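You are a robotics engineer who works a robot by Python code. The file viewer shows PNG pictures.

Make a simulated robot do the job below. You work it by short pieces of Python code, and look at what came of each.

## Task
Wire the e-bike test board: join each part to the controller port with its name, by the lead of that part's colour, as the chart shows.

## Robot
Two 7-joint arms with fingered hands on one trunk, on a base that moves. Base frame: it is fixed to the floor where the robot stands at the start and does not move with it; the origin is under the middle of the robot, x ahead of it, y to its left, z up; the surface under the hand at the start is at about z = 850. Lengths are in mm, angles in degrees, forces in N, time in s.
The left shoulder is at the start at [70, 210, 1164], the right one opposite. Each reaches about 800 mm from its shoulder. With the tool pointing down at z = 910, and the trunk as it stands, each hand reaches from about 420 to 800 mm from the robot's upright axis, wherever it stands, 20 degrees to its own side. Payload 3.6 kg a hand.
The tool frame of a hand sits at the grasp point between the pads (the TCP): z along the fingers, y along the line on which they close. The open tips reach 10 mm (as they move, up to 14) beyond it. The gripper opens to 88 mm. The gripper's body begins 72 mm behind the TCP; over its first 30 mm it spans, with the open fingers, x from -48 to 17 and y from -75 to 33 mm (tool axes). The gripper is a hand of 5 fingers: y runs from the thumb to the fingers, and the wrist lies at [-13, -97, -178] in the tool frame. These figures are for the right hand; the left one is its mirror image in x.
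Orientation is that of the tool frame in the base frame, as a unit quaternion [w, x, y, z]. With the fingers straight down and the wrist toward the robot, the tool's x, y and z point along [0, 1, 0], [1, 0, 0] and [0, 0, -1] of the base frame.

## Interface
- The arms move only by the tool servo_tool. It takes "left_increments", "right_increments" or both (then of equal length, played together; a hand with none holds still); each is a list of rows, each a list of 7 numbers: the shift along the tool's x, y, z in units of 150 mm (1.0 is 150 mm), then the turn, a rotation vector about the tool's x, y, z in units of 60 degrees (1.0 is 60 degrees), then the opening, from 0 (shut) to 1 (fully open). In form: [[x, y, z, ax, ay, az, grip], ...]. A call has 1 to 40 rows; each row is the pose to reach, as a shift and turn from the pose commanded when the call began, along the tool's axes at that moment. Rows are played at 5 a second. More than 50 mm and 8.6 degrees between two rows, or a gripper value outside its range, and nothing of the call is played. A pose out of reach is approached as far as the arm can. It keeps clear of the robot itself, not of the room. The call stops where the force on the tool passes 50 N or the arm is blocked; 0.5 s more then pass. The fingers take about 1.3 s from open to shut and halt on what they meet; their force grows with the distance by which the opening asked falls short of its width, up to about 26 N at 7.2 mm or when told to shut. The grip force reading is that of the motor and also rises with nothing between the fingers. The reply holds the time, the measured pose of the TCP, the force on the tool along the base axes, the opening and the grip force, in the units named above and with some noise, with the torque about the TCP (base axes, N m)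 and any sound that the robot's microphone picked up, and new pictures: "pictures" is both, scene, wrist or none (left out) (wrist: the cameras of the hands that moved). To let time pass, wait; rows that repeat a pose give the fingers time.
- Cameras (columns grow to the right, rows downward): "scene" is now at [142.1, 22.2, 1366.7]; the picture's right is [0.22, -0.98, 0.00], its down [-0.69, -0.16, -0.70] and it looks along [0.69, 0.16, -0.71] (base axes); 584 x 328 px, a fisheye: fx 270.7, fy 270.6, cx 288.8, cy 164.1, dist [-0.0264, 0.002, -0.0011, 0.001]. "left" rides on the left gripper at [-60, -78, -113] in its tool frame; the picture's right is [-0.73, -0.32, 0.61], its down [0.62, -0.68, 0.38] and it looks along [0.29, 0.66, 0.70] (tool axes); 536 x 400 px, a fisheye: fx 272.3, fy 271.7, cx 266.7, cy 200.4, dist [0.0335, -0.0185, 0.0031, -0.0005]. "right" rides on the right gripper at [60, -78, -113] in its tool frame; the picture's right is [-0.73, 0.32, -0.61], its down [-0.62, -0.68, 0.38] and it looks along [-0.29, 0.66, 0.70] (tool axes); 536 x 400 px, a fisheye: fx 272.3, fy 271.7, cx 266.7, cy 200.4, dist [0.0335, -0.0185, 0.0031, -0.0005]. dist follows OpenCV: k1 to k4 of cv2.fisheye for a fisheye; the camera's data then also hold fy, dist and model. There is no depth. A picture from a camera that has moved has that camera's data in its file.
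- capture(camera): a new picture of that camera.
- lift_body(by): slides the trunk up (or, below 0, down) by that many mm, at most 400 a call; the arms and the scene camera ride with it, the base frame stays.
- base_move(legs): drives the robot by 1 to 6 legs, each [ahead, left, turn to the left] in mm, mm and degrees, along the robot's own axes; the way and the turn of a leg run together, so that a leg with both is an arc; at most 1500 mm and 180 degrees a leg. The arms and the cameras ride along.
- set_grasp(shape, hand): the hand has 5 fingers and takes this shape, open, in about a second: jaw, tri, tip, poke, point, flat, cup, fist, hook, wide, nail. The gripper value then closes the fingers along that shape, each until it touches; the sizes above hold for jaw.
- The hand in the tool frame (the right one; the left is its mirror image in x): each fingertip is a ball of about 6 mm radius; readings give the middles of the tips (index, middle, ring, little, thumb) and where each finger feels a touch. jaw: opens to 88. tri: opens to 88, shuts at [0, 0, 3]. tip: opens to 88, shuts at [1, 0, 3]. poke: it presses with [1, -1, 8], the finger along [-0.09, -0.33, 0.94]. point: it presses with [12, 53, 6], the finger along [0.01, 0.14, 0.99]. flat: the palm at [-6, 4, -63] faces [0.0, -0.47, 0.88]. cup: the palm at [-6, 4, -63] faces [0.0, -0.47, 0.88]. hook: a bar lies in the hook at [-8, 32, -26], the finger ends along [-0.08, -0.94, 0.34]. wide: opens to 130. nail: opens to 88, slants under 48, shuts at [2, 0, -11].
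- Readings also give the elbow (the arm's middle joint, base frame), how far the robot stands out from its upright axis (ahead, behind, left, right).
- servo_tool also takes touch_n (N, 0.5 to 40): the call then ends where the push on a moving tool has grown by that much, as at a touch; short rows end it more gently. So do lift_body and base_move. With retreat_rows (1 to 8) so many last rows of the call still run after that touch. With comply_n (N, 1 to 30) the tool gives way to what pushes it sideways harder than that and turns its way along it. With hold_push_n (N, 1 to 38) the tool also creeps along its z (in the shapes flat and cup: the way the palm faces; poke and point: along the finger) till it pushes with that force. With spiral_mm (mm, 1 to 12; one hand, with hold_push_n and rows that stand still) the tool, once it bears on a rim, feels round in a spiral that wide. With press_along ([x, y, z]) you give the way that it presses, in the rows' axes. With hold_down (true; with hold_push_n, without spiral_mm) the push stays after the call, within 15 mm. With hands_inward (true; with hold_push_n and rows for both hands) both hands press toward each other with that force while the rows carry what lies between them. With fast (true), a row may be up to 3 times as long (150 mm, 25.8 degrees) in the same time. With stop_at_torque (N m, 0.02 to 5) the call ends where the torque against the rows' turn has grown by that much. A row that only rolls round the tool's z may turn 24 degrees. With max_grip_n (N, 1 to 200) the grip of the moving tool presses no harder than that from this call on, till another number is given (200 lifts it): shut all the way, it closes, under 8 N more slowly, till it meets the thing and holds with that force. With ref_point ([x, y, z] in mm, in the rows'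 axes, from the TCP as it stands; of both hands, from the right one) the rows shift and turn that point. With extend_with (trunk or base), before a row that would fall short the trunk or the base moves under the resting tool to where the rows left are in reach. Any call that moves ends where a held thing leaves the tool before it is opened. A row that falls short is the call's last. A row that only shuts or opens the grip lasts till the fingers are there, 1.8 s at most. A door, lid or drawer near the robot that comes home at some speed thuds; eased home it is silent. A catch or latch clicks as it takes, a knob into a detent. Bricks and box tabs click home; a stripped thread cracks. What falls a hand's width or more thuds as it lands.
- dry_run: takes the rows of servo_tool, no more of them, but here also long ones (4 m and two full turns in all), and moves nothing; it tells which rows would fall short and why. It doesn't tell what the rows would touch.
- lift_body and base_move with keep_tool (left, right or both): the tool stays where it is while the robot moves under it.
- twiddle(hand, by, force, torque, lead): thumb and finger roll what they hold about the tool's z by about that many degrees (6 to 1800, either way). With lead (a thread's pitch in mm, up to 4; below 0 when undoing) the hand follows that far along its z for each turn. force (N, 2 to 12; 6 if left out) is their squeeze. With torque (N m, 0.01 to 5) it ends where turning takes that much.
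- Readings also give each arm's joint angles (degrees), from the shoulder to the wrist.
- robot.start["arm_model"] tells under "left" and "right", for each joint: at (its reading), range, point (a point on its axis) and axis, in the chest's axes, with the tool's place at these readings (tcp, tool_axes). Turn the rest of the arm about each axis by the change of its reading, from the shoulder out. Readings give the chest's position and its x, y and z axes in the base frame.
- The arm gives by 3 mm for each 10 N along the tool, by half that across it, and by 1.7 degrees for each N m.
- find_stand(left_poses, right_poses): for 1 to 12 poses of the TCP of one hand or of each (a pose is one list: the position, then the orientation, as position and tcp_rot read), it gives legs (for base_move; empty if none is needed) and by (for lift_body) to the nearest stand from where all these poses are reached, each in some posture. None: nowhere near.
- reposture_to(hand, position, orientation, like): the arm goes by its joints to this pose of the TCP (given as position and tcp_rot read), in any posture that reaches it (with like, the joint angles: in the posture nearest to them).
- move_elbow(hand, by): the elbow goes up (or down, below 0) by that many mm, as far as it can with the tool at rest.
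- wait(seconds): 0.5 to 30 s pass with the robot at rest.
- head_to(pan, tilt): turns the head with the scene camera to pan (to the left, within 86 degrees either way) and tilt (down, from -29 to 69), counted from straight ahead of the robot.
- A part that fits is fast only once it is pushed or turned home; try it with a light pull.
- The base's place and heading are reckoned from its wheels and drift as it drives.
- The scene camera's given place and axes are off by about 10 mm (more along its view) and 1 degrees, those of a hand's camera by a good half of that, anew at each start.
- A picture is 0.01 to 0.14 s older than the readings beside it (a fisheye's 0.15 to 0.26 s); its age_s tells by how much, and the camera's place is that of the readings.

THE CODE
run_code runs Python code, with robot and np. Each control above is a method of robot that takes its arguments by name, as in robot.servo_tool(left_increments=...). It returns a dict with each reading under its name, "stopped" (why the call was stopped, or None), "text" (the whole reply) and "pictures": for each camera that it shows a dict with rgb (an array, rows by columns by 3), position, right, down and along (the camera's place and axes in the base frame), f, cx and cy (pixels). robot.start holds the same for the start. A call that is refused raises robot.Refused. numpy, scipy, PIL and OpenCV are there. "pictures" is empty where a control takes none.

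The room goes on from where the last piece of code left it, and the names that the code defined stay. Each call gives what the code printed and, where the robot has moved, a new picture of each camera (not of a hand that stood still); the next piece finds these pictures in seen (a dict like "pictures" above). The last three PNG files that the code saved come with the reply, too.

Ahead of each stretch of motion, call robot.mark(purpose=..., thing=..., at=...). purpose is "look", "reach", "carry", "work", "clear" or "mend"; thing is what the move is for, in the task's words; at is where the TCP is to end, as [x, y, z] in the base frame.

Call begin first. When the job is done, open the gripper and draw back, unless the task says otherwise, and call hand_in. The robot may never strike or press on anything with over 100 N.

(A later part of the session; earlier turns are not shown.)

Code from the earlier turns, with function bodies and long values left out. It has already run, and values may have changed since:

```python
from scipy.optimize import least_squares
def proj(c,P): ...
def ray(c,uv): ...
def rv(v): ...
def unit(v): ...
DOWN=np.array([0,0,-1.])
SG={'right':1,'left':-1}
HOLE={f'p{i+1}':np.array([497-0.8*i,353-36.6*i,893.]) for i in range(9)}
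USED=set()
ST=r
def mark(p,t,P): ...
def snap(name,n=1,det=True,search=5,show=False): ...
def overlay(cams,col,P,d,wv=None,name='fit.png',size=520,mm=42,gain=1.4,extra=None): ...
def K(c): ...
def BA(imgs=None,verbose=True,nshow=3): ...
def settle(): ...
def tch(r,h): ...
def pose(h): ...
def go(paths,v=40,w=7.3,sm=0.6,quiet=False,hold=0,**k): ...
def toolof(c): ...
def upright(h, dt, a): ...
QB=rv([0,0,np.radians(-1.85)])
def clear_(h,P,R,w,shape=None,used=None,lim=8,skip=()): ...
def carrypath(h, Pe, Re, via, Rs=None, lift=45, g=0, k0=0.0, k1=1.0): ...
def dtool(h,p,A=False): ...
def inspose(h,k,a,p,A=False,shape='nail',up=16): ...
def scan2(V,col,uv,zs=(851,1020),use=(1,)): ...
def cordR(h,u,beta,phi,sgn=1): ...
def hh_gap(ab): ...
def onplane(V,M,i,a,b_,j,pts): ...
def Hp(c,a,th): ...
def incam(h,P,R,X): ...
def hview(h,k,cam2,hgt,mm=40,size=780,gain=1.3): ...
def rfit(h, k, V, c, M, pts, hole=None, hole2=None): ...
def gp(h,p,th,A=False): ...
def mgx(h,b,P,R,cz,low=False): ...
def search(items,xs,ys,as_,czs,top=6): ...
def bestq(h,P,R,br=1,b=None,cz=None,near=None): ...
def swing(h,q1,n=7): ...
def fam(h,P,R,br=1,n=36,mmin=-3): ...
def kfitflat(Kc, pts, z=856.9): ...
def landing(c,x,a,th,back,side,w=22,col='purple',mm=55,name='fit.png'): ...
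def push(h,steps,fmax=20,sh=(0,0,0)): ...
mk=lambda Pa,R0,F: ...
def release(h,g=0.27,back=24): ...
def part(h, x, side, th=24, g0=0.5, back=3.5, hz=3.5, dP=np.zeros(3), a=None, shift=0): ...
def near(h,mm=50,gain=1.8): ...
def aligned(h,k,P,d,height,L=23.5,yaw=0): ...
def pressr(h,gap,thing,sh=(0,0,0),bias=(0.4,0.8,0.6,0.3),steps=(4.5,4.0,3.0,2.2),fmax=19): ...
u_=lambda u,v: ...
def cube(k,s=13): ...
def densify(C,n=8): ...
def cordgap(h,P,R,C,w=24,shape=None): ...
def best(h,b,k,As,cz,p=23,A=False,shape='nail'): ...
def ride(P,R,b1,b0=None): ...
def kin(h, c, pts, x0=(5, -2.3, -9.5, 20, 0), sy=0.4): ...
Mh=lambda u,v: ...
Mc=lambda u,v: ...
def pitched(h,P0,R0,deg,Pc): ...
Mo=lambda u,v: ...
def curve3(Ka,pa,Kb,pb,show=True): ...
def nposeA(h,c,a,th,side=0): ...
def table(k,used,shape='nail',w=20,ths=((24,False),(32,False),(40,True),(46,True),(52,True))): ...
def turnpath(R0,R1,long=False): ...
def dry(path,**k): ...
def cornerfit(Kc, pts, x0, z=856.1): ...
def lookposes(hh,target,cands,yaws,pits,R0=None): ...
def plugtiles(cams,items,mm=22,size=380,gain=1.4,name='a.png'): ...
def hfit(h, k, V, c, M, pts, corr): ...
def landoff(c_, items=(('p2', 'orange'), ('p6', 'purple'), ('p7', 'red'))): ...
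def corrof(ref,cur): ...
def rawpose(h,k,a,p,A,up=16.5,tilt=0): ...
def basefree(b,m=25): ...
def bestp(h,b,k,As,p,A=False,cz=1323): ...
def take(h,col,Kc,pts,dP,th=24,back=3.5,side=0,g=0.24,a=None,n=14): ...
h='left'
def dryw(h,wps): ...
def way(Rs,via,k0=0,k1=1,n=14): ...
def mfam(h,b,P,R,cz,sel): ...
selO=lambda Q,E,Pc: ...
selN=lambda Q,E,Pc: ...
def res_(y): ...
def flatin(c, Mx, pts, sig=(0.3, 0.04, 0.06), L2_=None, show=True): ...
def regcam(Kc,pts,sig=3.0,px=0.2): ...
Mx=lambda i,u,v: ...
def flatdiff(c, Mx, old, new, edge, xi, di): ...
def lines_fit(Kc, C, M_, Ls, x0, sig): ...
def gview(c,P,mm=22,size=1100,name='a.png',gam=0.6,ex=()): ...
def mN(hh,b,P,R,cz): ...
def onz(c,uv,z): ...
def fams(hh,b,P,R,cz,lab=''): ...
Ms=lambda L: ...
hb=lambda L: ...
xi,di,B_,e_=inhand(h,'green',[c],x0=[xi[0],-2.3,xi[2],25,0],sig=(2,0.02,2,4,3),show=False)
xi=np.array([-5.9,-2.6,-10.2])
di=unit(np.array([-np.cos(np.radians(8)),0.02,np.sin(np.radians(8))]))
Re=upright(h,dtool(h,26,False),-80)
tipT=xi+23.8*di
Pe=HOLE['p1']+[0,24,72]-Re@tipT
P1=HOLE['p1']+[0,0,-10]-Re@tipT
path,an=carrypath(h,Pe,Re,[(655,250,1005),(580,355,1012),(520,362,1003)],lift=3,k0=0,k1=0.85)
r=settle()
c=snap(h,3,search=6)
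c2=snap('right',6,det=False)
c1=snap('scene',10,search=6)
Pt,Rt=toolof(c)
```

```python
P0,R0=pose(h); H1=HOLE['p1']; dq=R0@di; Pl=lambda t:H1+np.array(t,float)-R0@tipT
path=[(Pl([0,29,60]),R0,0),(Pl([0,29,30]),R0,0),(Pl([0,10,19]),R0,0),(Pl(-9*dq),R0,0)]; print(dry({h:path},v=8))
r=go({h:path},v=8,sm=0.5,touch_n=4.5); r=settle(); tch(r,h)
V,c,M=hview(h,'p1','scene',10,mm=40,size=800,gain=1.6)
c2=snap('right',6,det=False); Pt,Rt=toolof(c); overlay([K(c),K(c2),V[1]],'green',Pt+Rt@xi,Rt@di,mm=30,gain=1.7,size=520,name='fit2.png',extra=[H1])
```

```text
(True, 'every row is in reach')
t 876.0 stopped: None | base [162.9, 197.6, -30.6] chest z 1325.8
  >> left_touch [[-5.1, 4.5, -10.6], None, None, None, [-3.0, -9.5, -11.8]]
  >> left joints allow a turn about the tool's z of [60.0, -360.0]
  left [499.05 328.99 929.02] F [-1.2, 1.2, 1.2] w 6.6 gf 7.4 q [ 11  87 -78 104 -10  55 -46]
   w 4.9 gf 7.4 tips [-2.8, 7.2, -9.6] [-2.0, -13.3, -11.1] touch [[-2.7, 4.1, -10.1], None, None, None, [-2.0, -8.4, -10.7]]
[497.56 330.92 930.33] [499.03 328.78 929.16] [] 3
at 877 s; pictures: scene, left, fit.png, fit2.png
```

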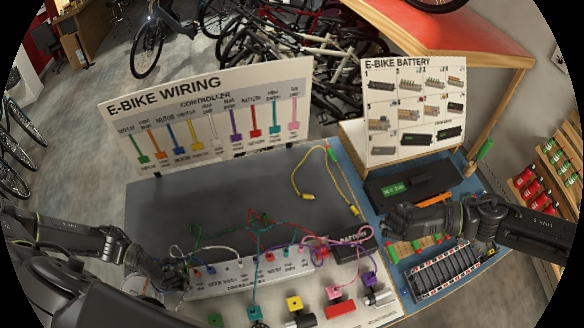

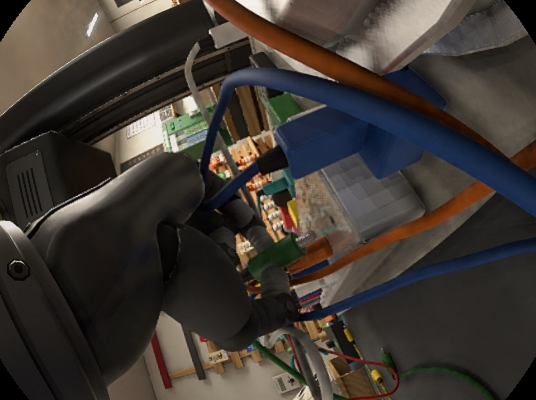

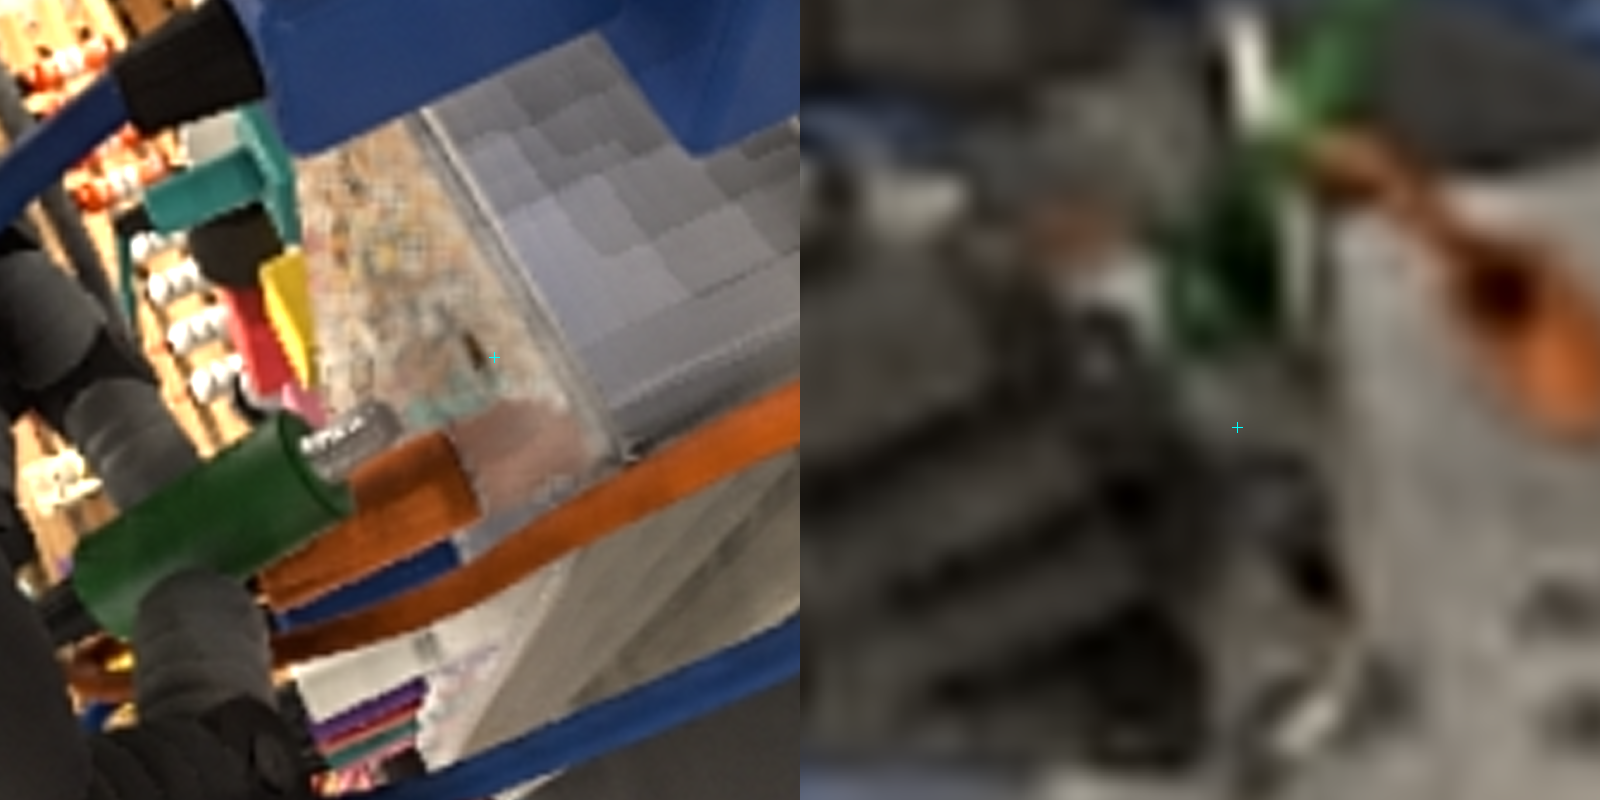

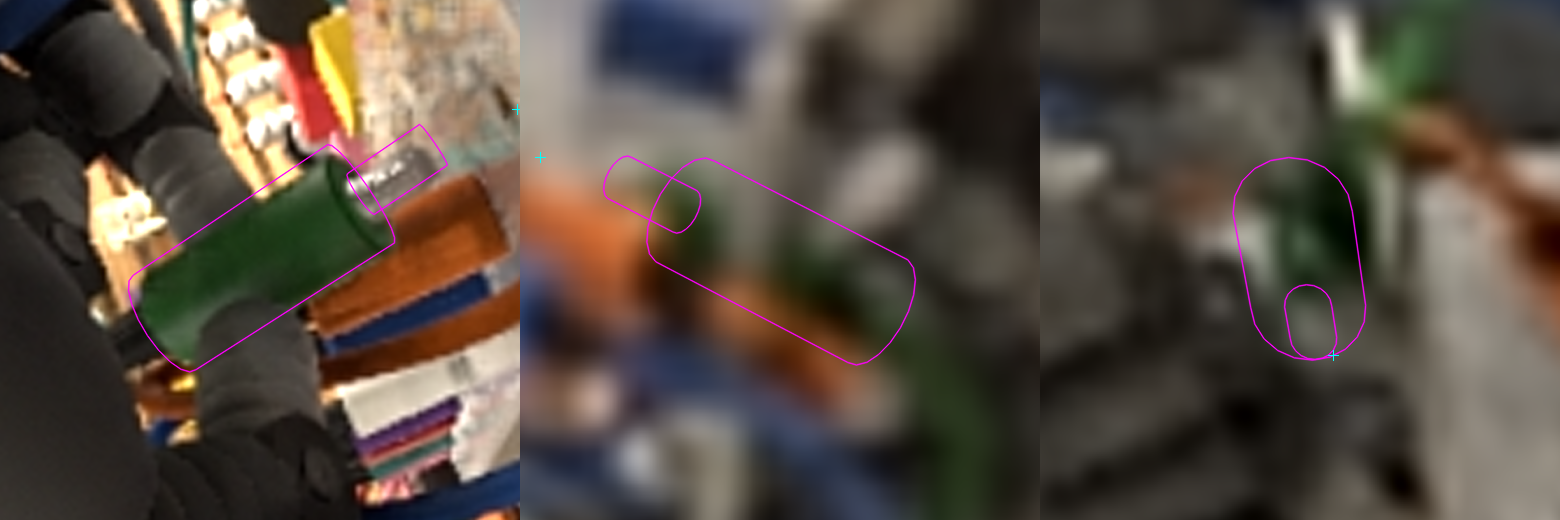

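```python
Kc=K(c); Hb=HOLE['blue']; H2=HOLE['p2']
LM={'b top near':Hb+QB@[5.8,-8,27.9],'b top near-':Hb+QB@[-5.8,-8,27.9],'b top far':Hb+QB@[5.8,8,27.9],'cube':Hb+QB@[15,-15,-0.7],'cube bot':Hb+QB@[15,-15,-22.7],'boot':Hb+[0,0,36],'p2 base':H2,'p2 top':H2+[0,0,28],'p1':H1}
Pq=H1+[0,12,12]; M_=gview(c,Pq,mm=60,size=1100,gam=0.8,ex=list(LM.values())); print(Kc['position'],ray(Kc,proj(Kc,H1)[0])[0])
print({k_:np.round((proj(Kc,X)[0]-proj(Kc,Pq)[0])*550/(60*Kc['f']/np.linalg.norm(Pq-Kc['position']))+550).tolist() for k_,X in LM.items()})
```

```text
[542.45 470.8  928.6 ] [-0.34 -0.91 -0.24]
{'b top near': [483.0, 382.0], 'b top near-': [429.0, 284.0], 'b top far': [469.0, 264.0], 'cube': [813.0, 381.0], 'cube bot': [990.0, 299.0], 'boot': [354.0, 313.0], 'p2 base': [623.0, 645.0], 'p2 top': [453.0, 722.0], 'p1': [641.0, 551.0]}
at 877 s; pictures: a.png
```

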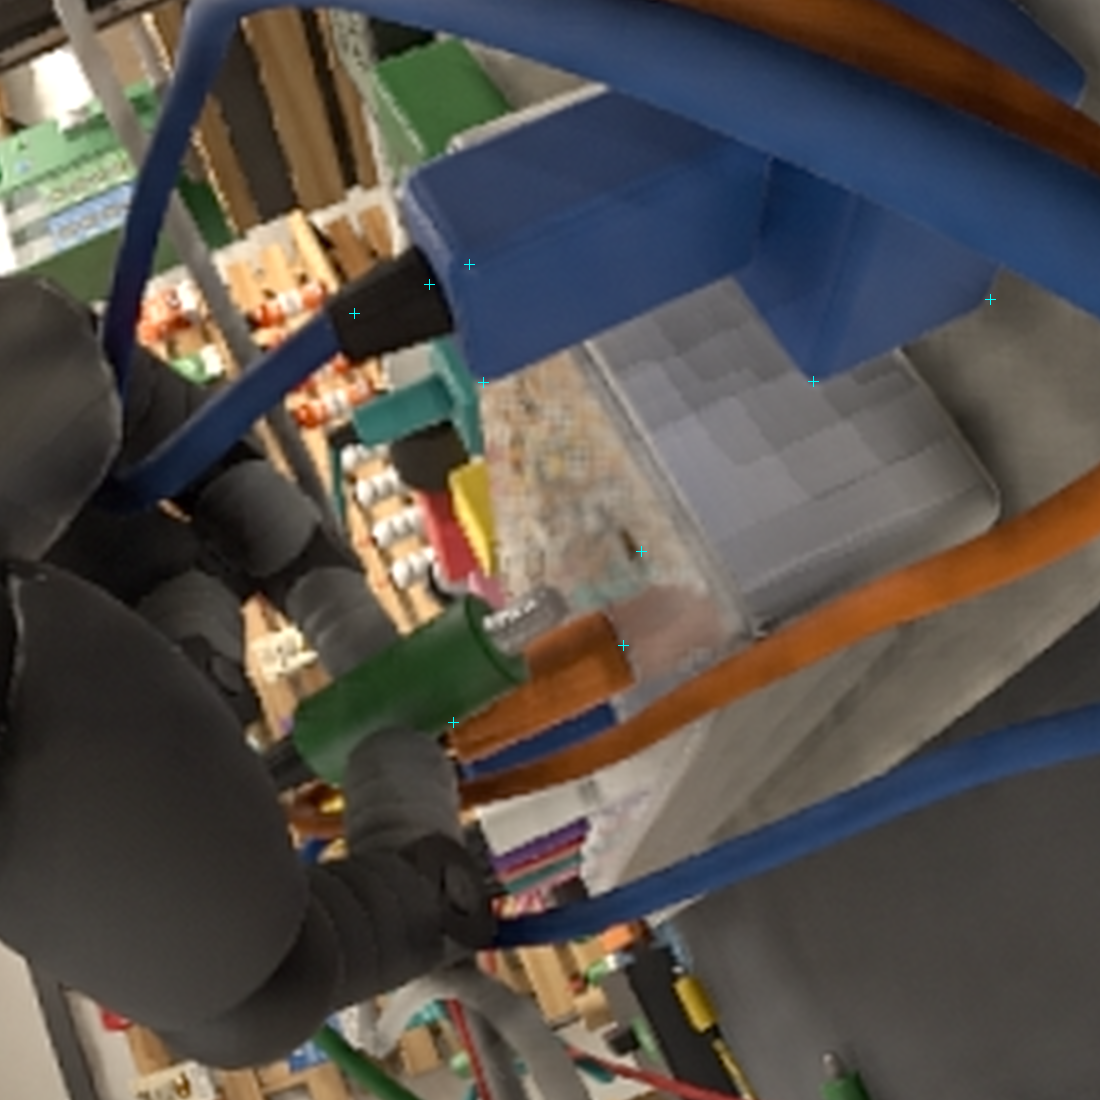

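```python
def roundfit(c,M_,pts,dl=np.zeros(3),side=(0,2.5),pit=(15,20),yc=None,extra=()):
    Kc=K(c); Pt,Rt=toolof(c); T=[t for t in ST[h+'_touch'] if t is not None]; F2=ST[h+'_fingertips']
    if yc is None: yc=(np.mean([F2[0][1],F2[4][1]])+np.mean([T[0][1],T[-1][1]]))/2
    dt=lambda y:np.array([SG[h]*np.cos(np.radians(y[3]))*np.cos(np.radians(y[4])),np.sin(np.radians(y[4])),np.sin(np.radians(y[3]))*np.cos(np.radians(y[4]))])
    def res(y):
        d=dt(y); o=[[(y[1]-3*d[1]-yc)/0.4,(y[3]-pit[0])/pit[1],(y[4]-side[0])/side[1]]]
        for s,u in pts:
            r_=ray(Kc,M_(*u))[0]; w=Pt+Rt@(y[:3]+s*d)-Kc['position']; o.append((w-(w@r_)*r_)/0.35)
        for K2,s,uv,sg in extra:
            r_=ray(K2,uv)[0]; w=Pt+dl+Rt@(y[:3]+s*d)-K2['position']; o.append((w-(w@r_)*r_)/sg)
        return np.concatenate(o)
    s_=least_squares(res,[SG[h]*5,yc,-10,pit[0],0]); y=s_.x; d=dt(y); print('xi',y[:3],'pitch %.1f side %.1f'%(y[3],y[4]),'yc %.1f'%yc,'res %.1f'%np.abs(s_.fun[3:]).max())
    return Pt+dl+Rt@y[:3],Rt@d,y[:3],d
dl=regcam(Kc,[(LM['b top near'],M_(483,380)),(LM['cube'],M_(816,383)),(H1,M_(630,546)),(H2,M_(619,650))],sig=1.0,px=0.6)
Pq_,dq,xi,di=roundfit(c,M_,[(23.8,(566,598)),(14,(497,638)),(-14,(316,750))],dl=dl,side=(1,2),pit=(9,8)); print('tip',Pq_+23.8*dq-H1,dq)
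```

```text
shift [ 0.03 -0.26 -0.45] res [0.44 0.64 1.19 0.74]
xi [-4.94 -2.51 -8.7 ] pitch 8.6 side -0.4 yc -2.6 res 0.5
tip [ 0.18 -3.16  9.74] [-0.04  0.29 -0.95]
at 877 s; pictures: none, as the robot has not moved
```

```python
P0,R0=pose(h); mark('work','green plug into the DISPLAY port',P0+[0,10,-22])
r=go({h:[(P0+13.3*dq+[0.2,0.1,0],R0,0)]},v=2.2,sm=0.3,hold=1,quiet=True,touch_n=3.5); print(pose(h)[0]-P0,r[h+'_force']); r=settle(); tch(r,h); print(r[h+'_mean force'])
c=snap(h,4,det=False); M_=gview(c,H1+[0,0,10],mm=36,size=1000,gam=0.8,ex=[H1-dl])
```

```text
t 878.8 stopped: stopped in row 8 (left hand): the force on the tool changed by as much as was asked; the commanded pose now lies on the row's line, as far along as the tool got | base [162.9, 197.6, -30.6] chest z 1325.7
  >> left_touch [[-1.9, 4.6, -8.8], None, None, None, [-1.5, -9.1, -11.3]]
  >> left joints allow a turn about the tool's z of [60.0, -360.0]
  >> stopped in row 8 (left hand) the force on the tool changed by as much as was asked; the commanded pose now lies on the row's line, as far along as the tool got
  left [498.51 333.13 918.5 ] F [-1.2, 0.8, 0.9] w 4.9 gf 9.5 q [ 10  85 -78 101 -10  55 -47]
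[ -0.52   4.36 -10.66] [-1.2, 0.8, 0.9]
   w 4.9 gf 7.2 tips [-3.9, 7.6, -8.6] [-0.2, -13.2, -10.6] touch [[-4.4, 3.5, -10.4], None, None, None, [-2.1, -8.8, -10.7]]
[-1.04, 0.54, 0.93]
at 880 s; pictures: scene, left, a.png
```

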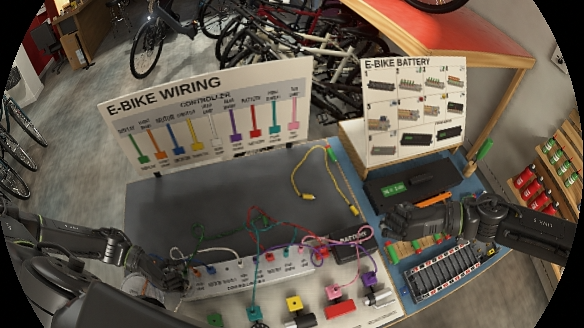

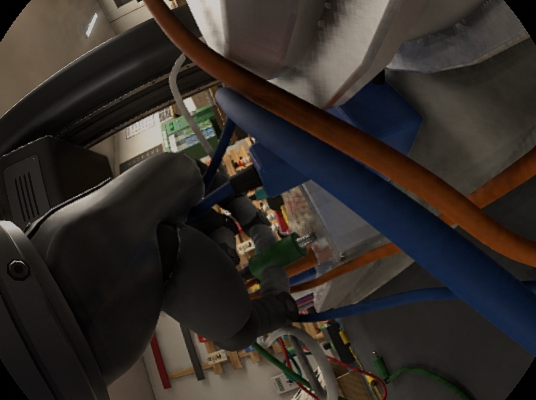

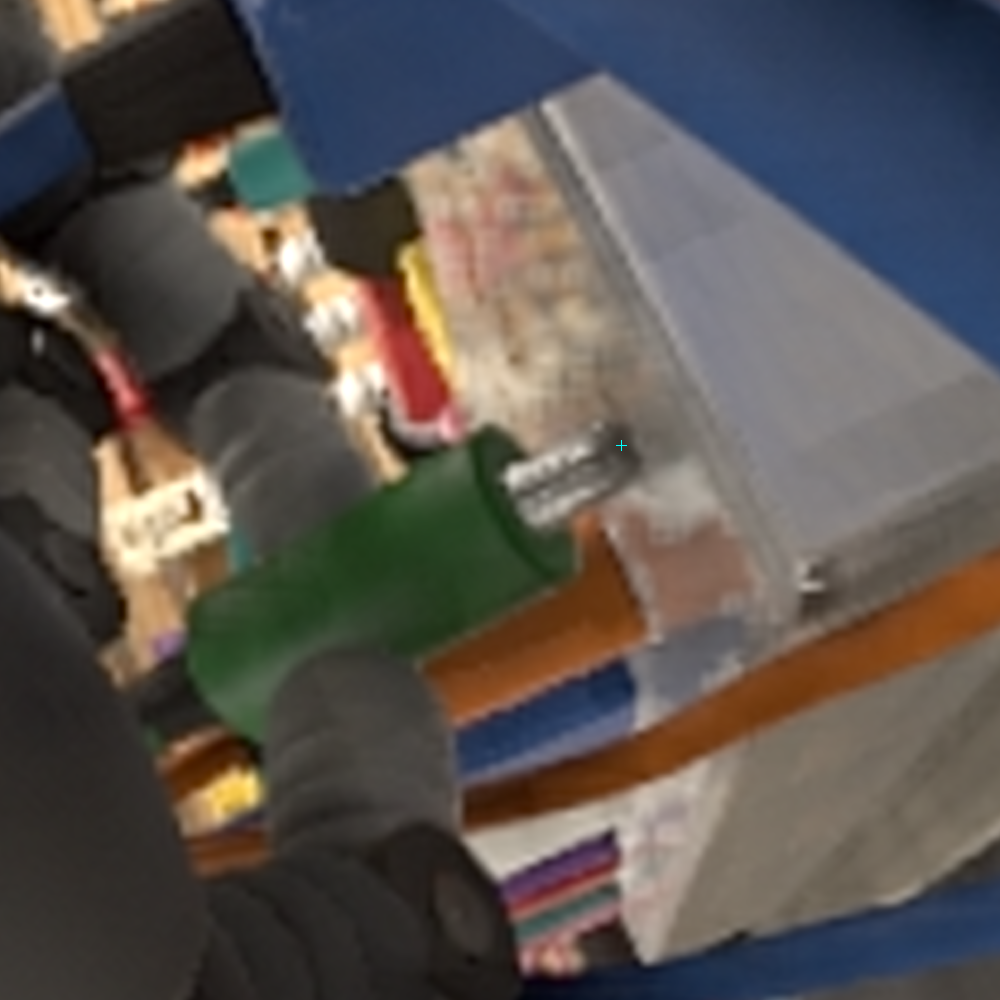

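```python
P0,R0=pose(h); bk=unit(dq*[1,1,0])
r=go({h:[(P0+1.8*dq,R0,0),(P0+1.8*dq+4.0*bk+[0,0,0.3],R0,0)]},v=1.6,sm=0.3,hold=3,quiet=True); tch(r,h); print(pose(h)[0]-P0,r[h+'_force'],r.get(h+'_mean force'),r[h+'_moment'])
c=snap(h,4,det=False); M_=gview(c,H1+[0,0,10],mm=36,size=1000,gam=0.8,ex=[H1-dl])
```

```text
w 4.4 gf 16.8 tips [-2.8, 6.8, -9.4] [0.3, -11.8, -12.7] touch [[-2.3, 4.9, -9.4], None, None, None, [0.3, -8.2, -10.5]]
[-0.68  4.05 -1.24] [-1.6, -1.5, 4.2] [-0.9, -0.91, 3.42] [0.05, 0.01, 0.02]
at 881 s; pictures: scene, left, a.png
```

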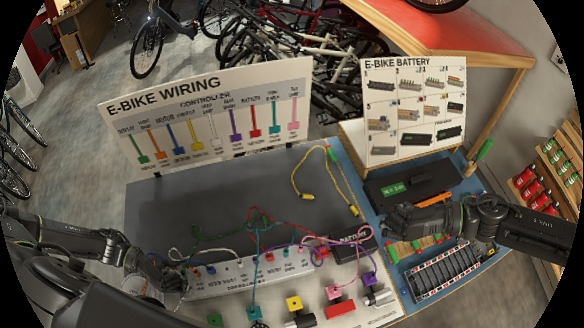

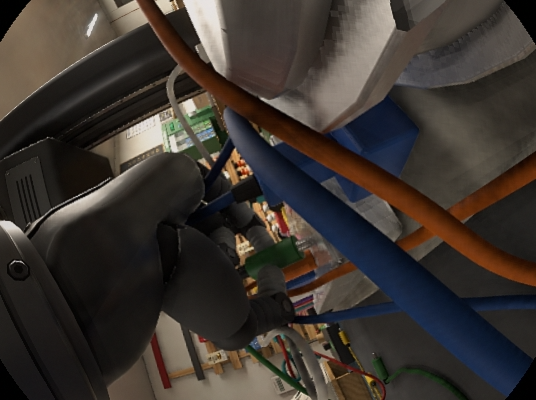

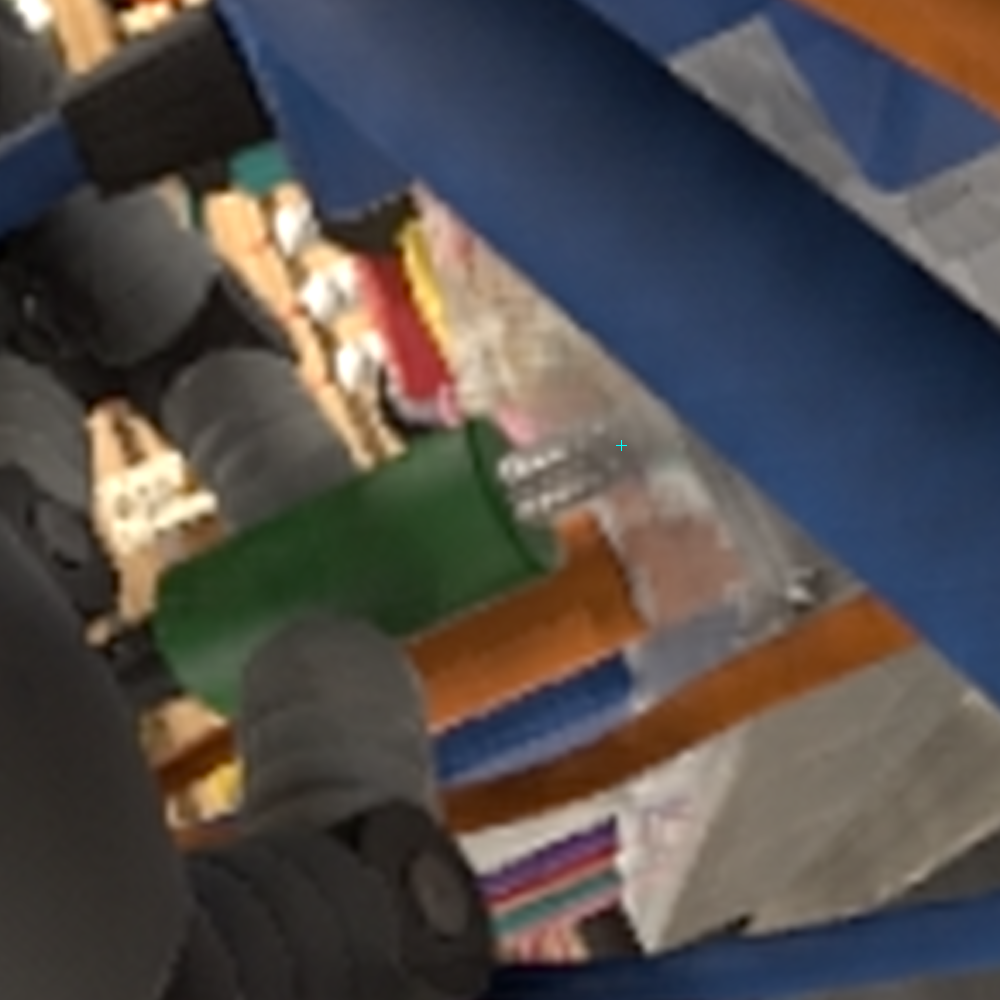

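```python
P0,R0=pose(h)
r=go({h:[(P0+3.4*bk+[0,0,-0.3],R0,0)]},v=1.5,sm=0.3,hold=3,quiet=True); tch(r,h); print(pose(h)[0]-P0,r[h+'_force'],r.get(h+'_mean force'),r[h+'_moment'])
c=snap(h,4,det=False); M_=gview(c,H1+[0,0,10],mm=36,size=1000,gam=0.8,ex=[H1-dl,H1-dl+[0,0,20],H1-dl+[0,0,36]])
Pt,Rt=toolof(c); F2=np.array([r[h+'_fingertips'][0],r[h+'_fingertips'][4]]).mean(0); print('pinch',Pt+dl+Rt@F2-H1,pose(h)[0]-Pt)
```

```text
w 4.4 gf 15.7 tips [-2.8, 6.8, -9.4] [0.3, -11.8, -12.7] touch [[-1.8, 5.3, -9.9], None, None, None, [-0.2, -7.7, -10.8]]
[-0.72  2.77  0.04] [-1.6, -3.1, 5.0] [-1.75, -2.52, 5.02] [0.05, 0.01, 0.06]
pinch [-0.12 -1.13 24.17] [ 0.76  0.33 -0.27]
at 883 s; pictures: scene, a.png
```

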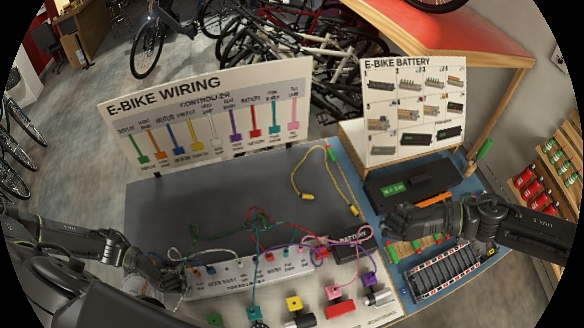

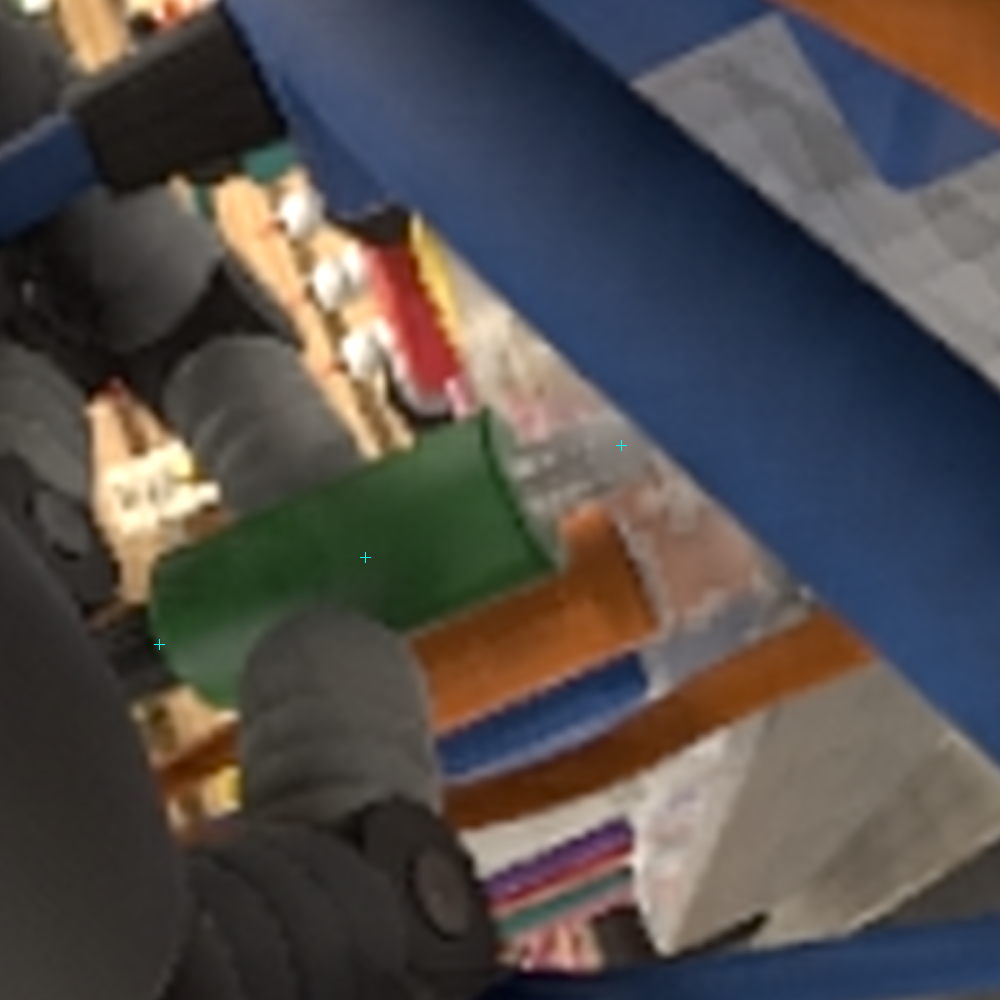

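```python
sn=push(h,(1.6,),fmax=14,sh=2.8*bk); tch(ST,h); print(ST[h+'_moment'])
c=snap(h,4,det=False); M_=gview(c,H1+[0,0,10],mm=36,size=1000,gam=0.8,ex=[H1-dl,H1-dl+[0,0,20],H1-dl+[0,0,36]])
```

```text
push [496.8 340.  915.9] F [-2.2 -3.7  9.9] w 4.3 thumb [1.6, -10.7, -11.9]  
   w 4.3 gf 15.6 tips [-4.2, 7.6, -8.5] [1.6, -10.7, -11.9] touch [[-2.4, 4.9, -9.8], None, None, None, [1.2, -7.8, -11.0]]
[0.09, -0.01, 0.04]
at 884 s; pictures: scene, a.png
```

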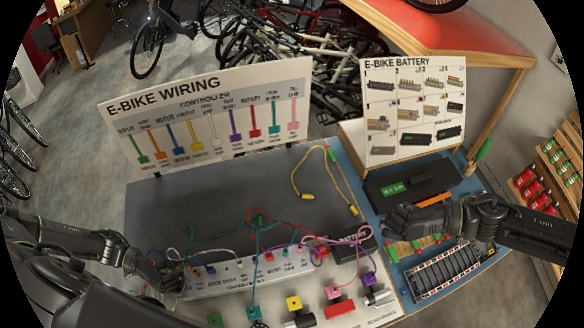

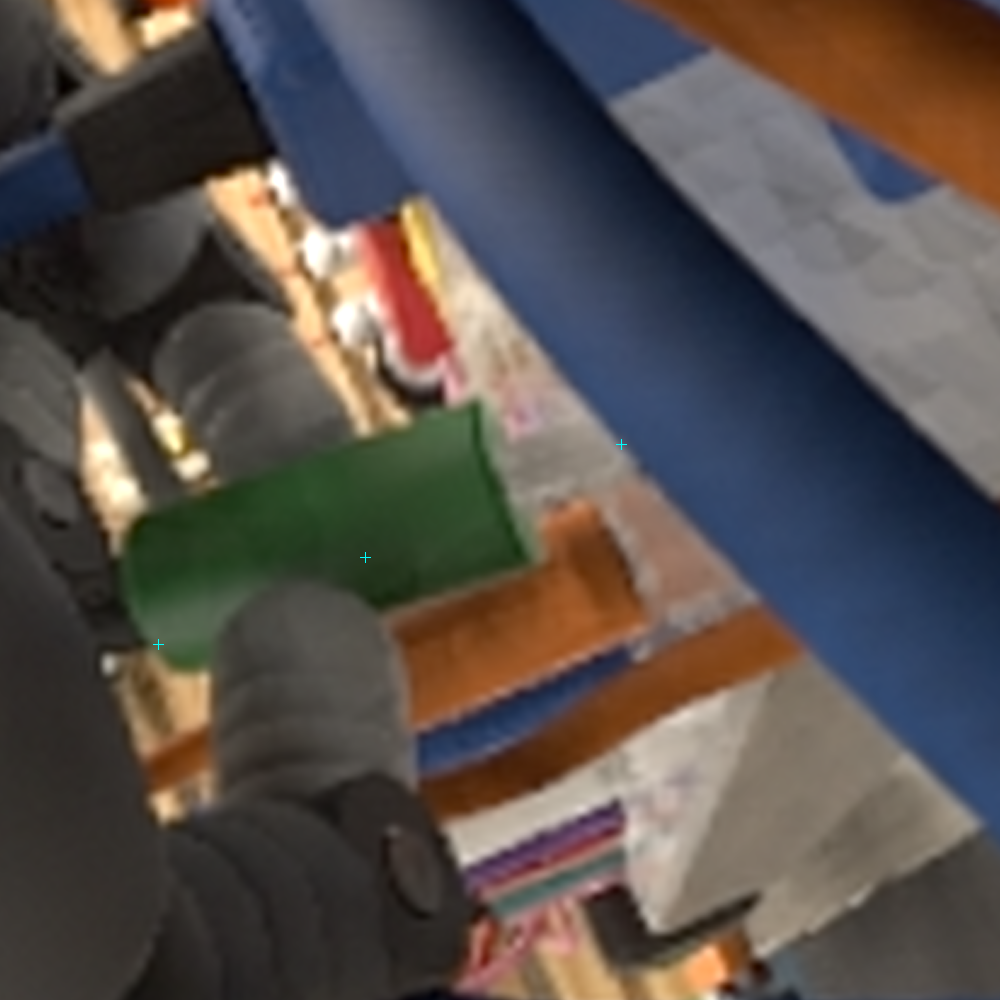

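```python
c1=snap('scene',16,search=5); c2=snap('right',8,det=False); BA(verbose=False); print(list(c1['obs']))
Pc=H1+[0,0,22.5]; ex=[H1+[0,0,z_] for z_ in (0,36.5,44.5)]+[H2+[0,0,z_] for z_ in (0,28,36)]
overlay([K(c1),K(c2)],'green',Pc,DOWN,mm=45,size=850,gain=2.0,extra=ex)
```

```text
['p4', 'green', 'yellow']
at 884 s; pictures: fit.png
```

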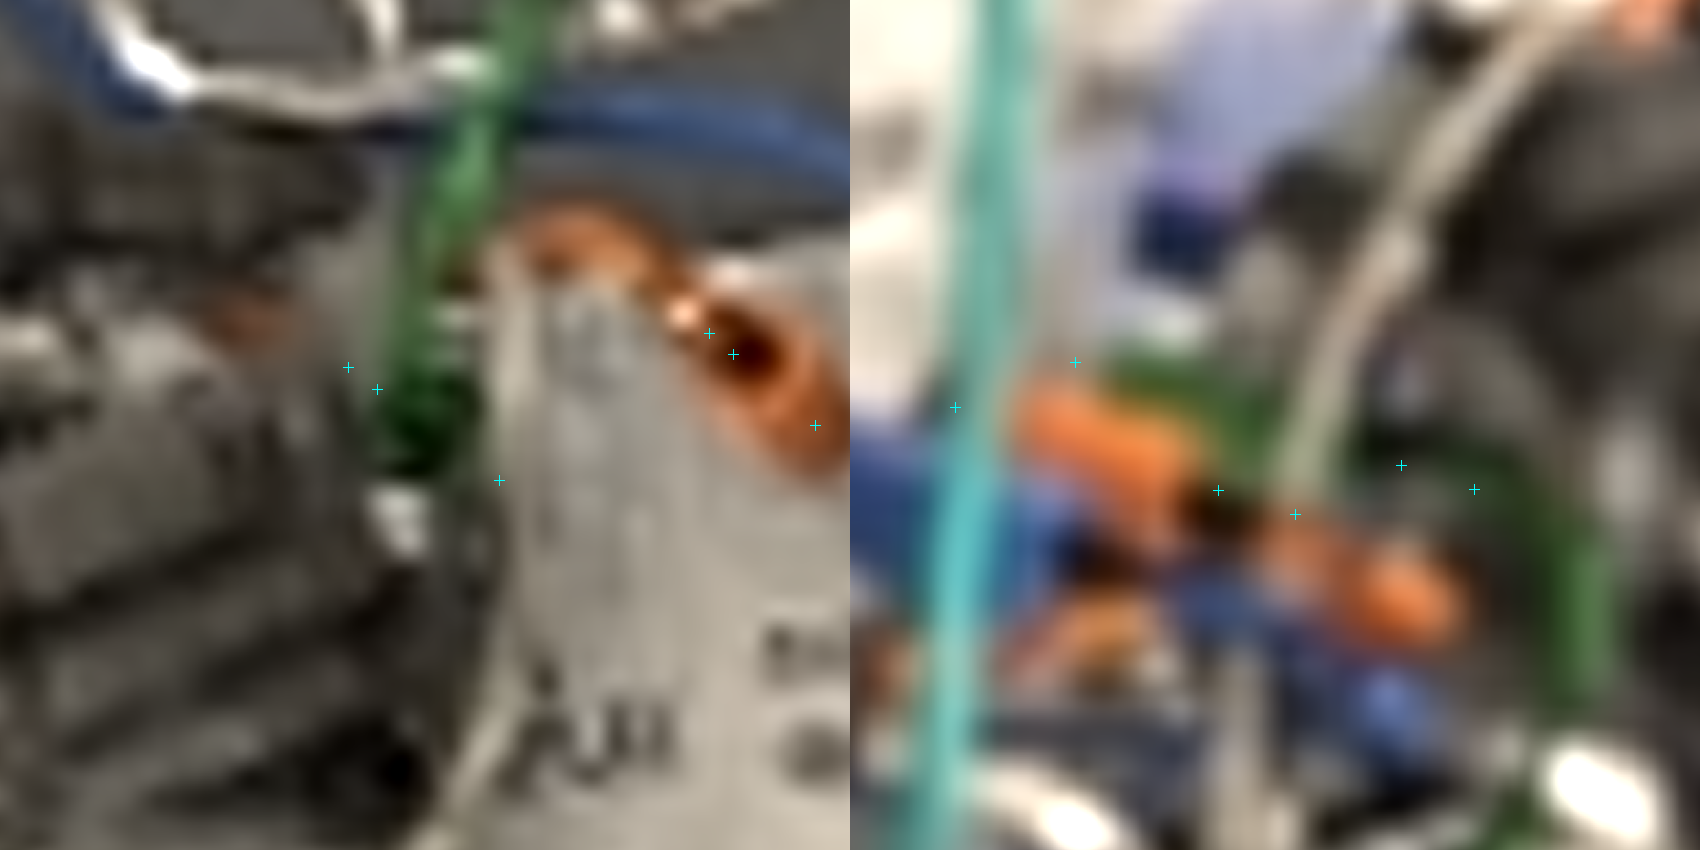

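```python
P0,R0=pose(h); tipc=H1+[0,0,-1.5]; ax=np.cross([0,0,1.],unit(np.array([0.95,0.3,0]))); Q_=rv(ax*np.radians(5.5))
P1=tipc+[0.3,0.7,0]+Q_@(P0-tipc); R1=Q_@R0; print(P1-P0,clear_(h,P1+[0,0,-8],R1,5,'nail',USED,lim=6),dry({h:[(P1,R1,0),(P1+[0,0,-12],R1,0)]}))
r=go({h:[(P1,R1,0)]},v=1.3,w=1.6,sm=0.3,hold=2,quiet=True,touch_n=7); tch(r,h); print(r[h+'_force'],r[h+'_moment'],'snap' in r['text'])
c=snap(h,4,det=False); M_=gview(c,H1+[0,0,10],mm=36,size=1000,gam=0.8,ex=[H1-dl,H1-dl+[0,0,20],H1-dl+[0,0,36]])
```

```text
[2.19 1.3  0.21] [(3.3, 'plug_blue', 'palm')] (True, 'every row is in reach')
   w 4.3 gf 15.8 tips [-4.2, 7.6, -8.5] [1.7, -10.5, -12.5] touch [[-1.6, 5.1, -9.3], None, None, None, [1.2, -7.1, -11.2]]
[-2.2, -2.4, 9.2] [0.08, 0.04, 0.03] False
at 886 s; pictures: scene, left, a.png
```

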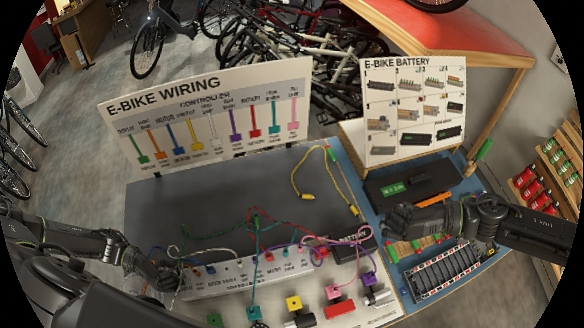

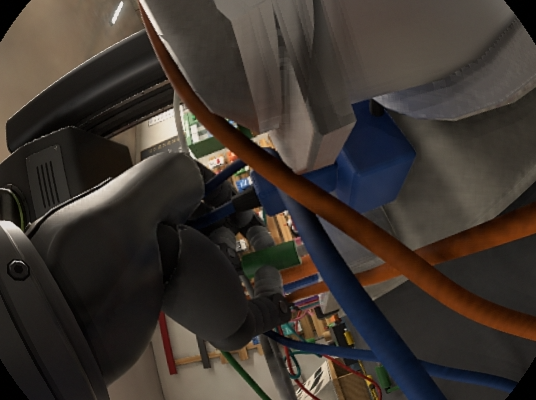

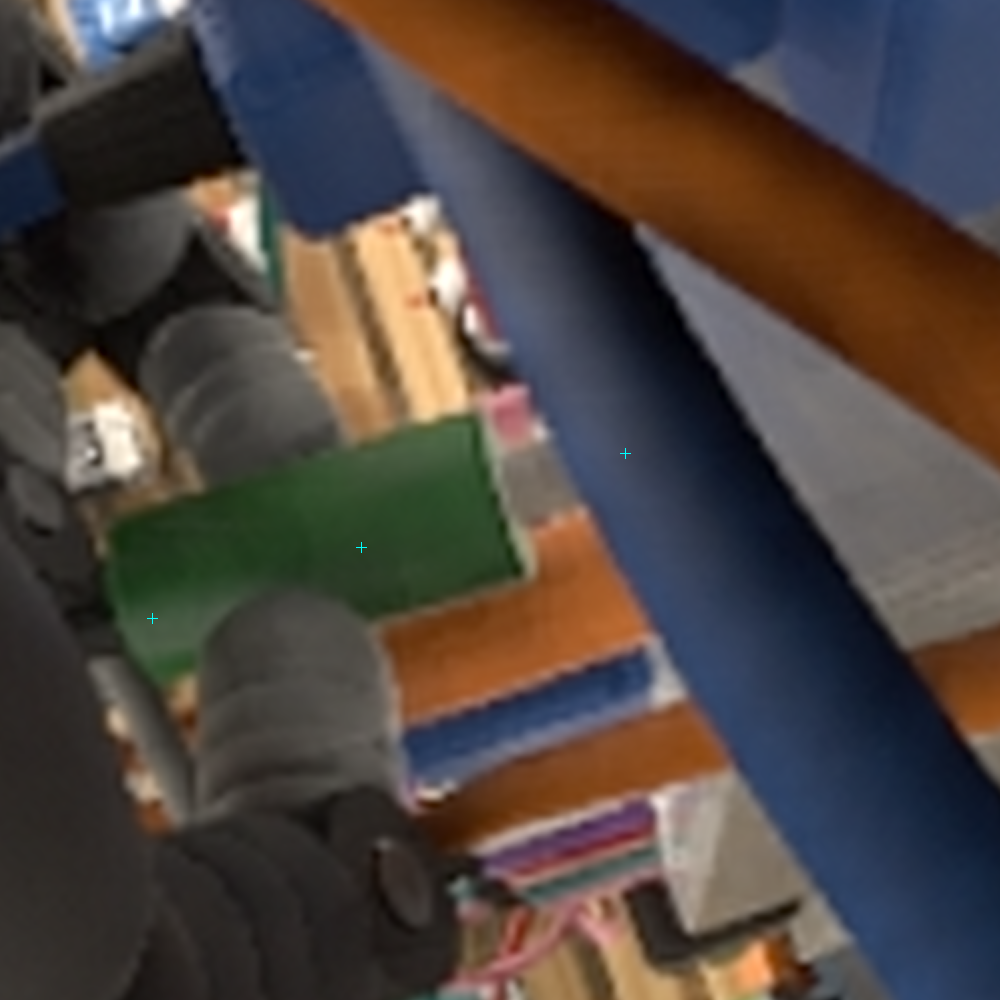

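```python
c=snap(h,8,det=False); Kc=K(c); Pt,Rt=toolof(c); print(Kc['position']-H1,pose(h)[0]-Pt)
v_=unit((H2-Kc['position'])*[1,1,0]); l_=np.cross([0,0,1.],v_); H3=HOLE['p3']
ex=[H1,H1+[0,0,9.3],H2+6.6*l_,H2-6.6*l_,H2-6.6*v_,H3+QB@[5.8,8,0],H3+QB@[5.8,-8,0],LM['b top near'],LM['cube']]
M_=gview(c,H1+[0,0,10],mm=36,size=1100,gam=0.7,ex=ex)
c1=snap('scene',16,search=5); c2=snap('right',8,det=False); BA(verbose=False)
overlay([K(c1),K(c2)],None,Pc,DOWN,mm=45,size=700,gain=2.0,extra=[H1+[0,0,z_] for z_ in (0,36.5,44.5)]+[H2+[0,0,z_] for z_ in (0,28,36)])
```

```text
[ 43.37 132.39  11.66] [ 2.24 -0.87 -2.06]
at 886 s; pictures: a.png, fit.png
```

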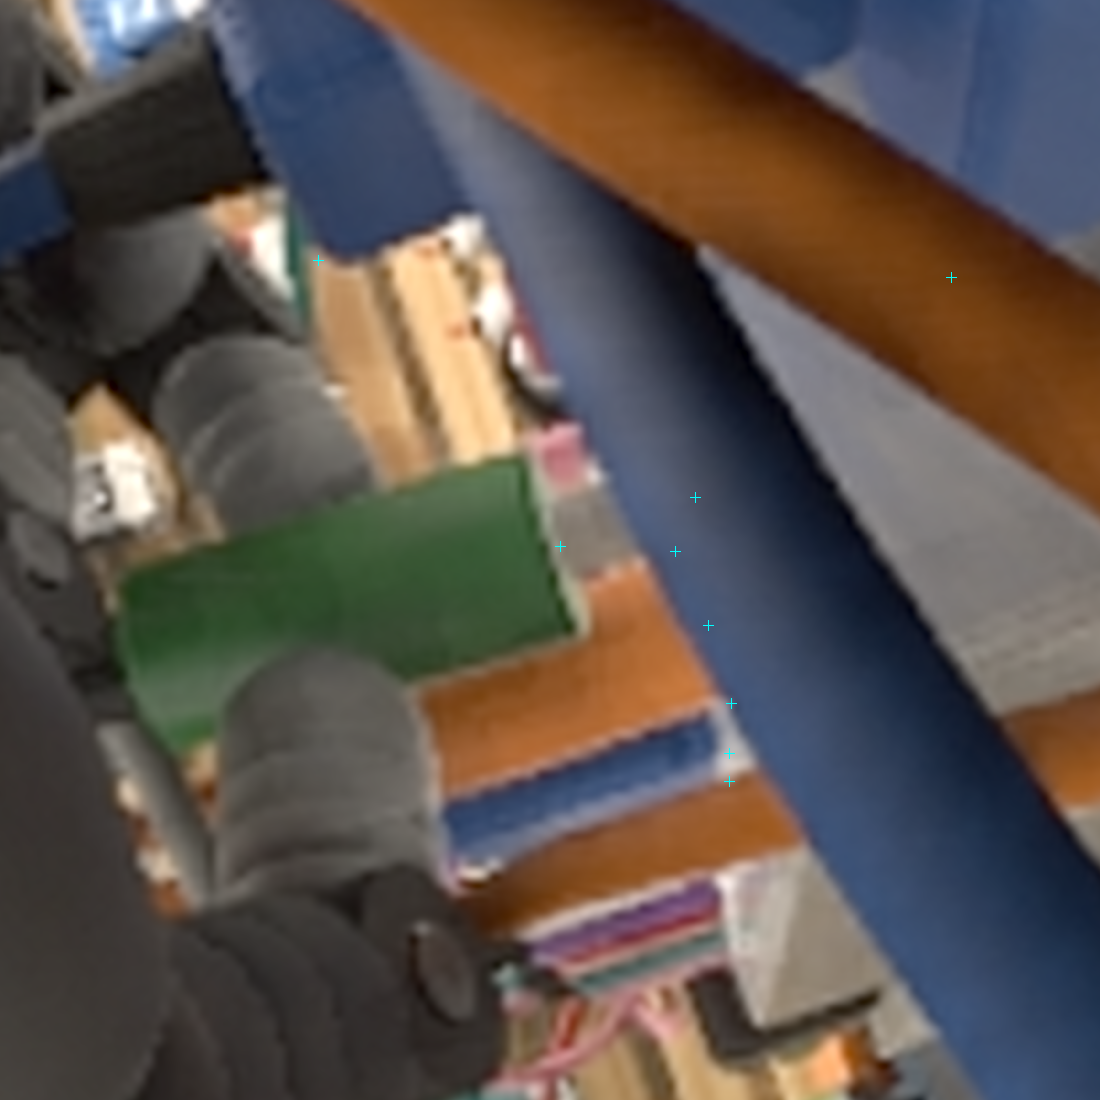

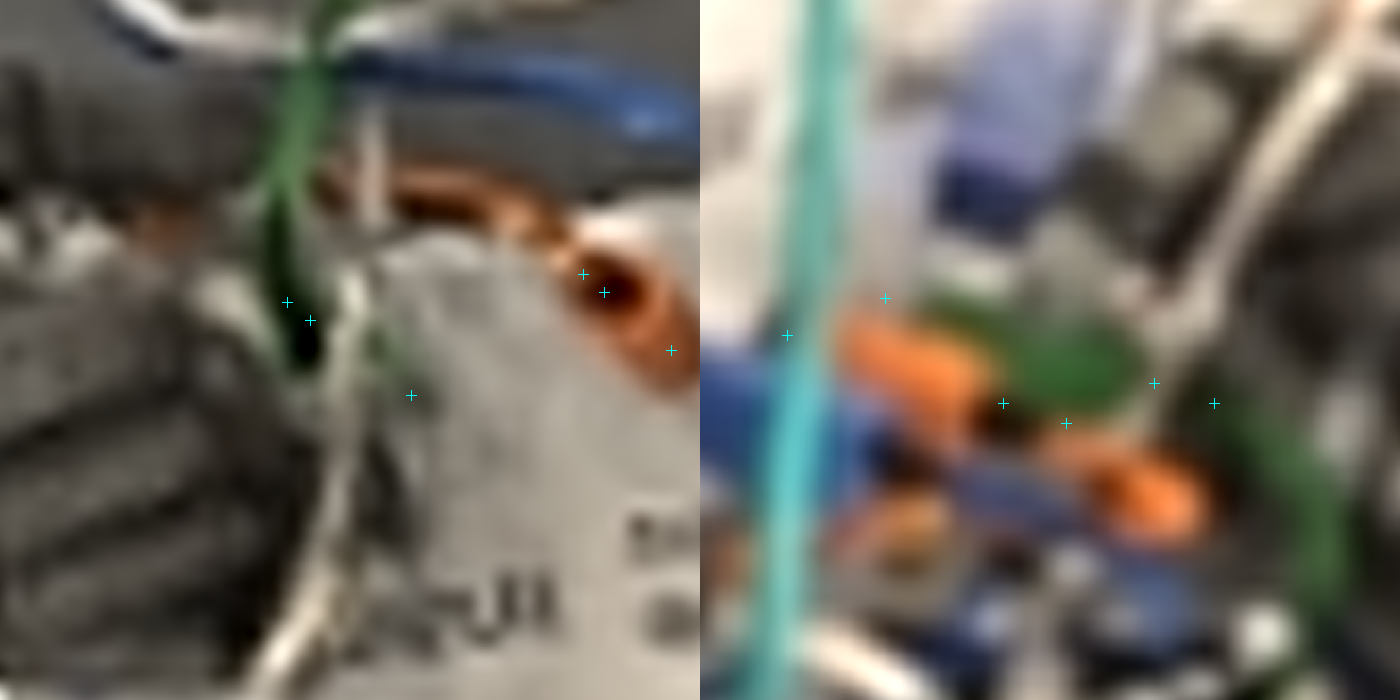

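```python
sn=push(h,(0.0,),fmax=15,sh=(-0.6,-2.8,0)); r=settle(); tch(ST,h); print(r[h+'_mean force'],ST[h+'_moment'],'snap' in r['text'])
c=snap(h,6,det=False); M_=gview(c,H1+[0,0,10],mm=36,size=1100,gam=0.7,ex=ex)
```

```text
push [498.4 339.9 918.5] F [-2.1 -3.5  8.6] w 4.3 thumb [1.7, -10.5, -12.5]  
   w 4.3 gf 16.3 tips [-4.2, 7.6, -8.5] [1.7, -10.5, -12.5] touch [[-1.8, 4.8, -10.3], None, None, None, [1.5, -6.8, -10.5]]
[-1.53, -2.76, 9.36] [0.11, 0.03, 0.02] False
at 888 s; pictures: scene, a.png
```

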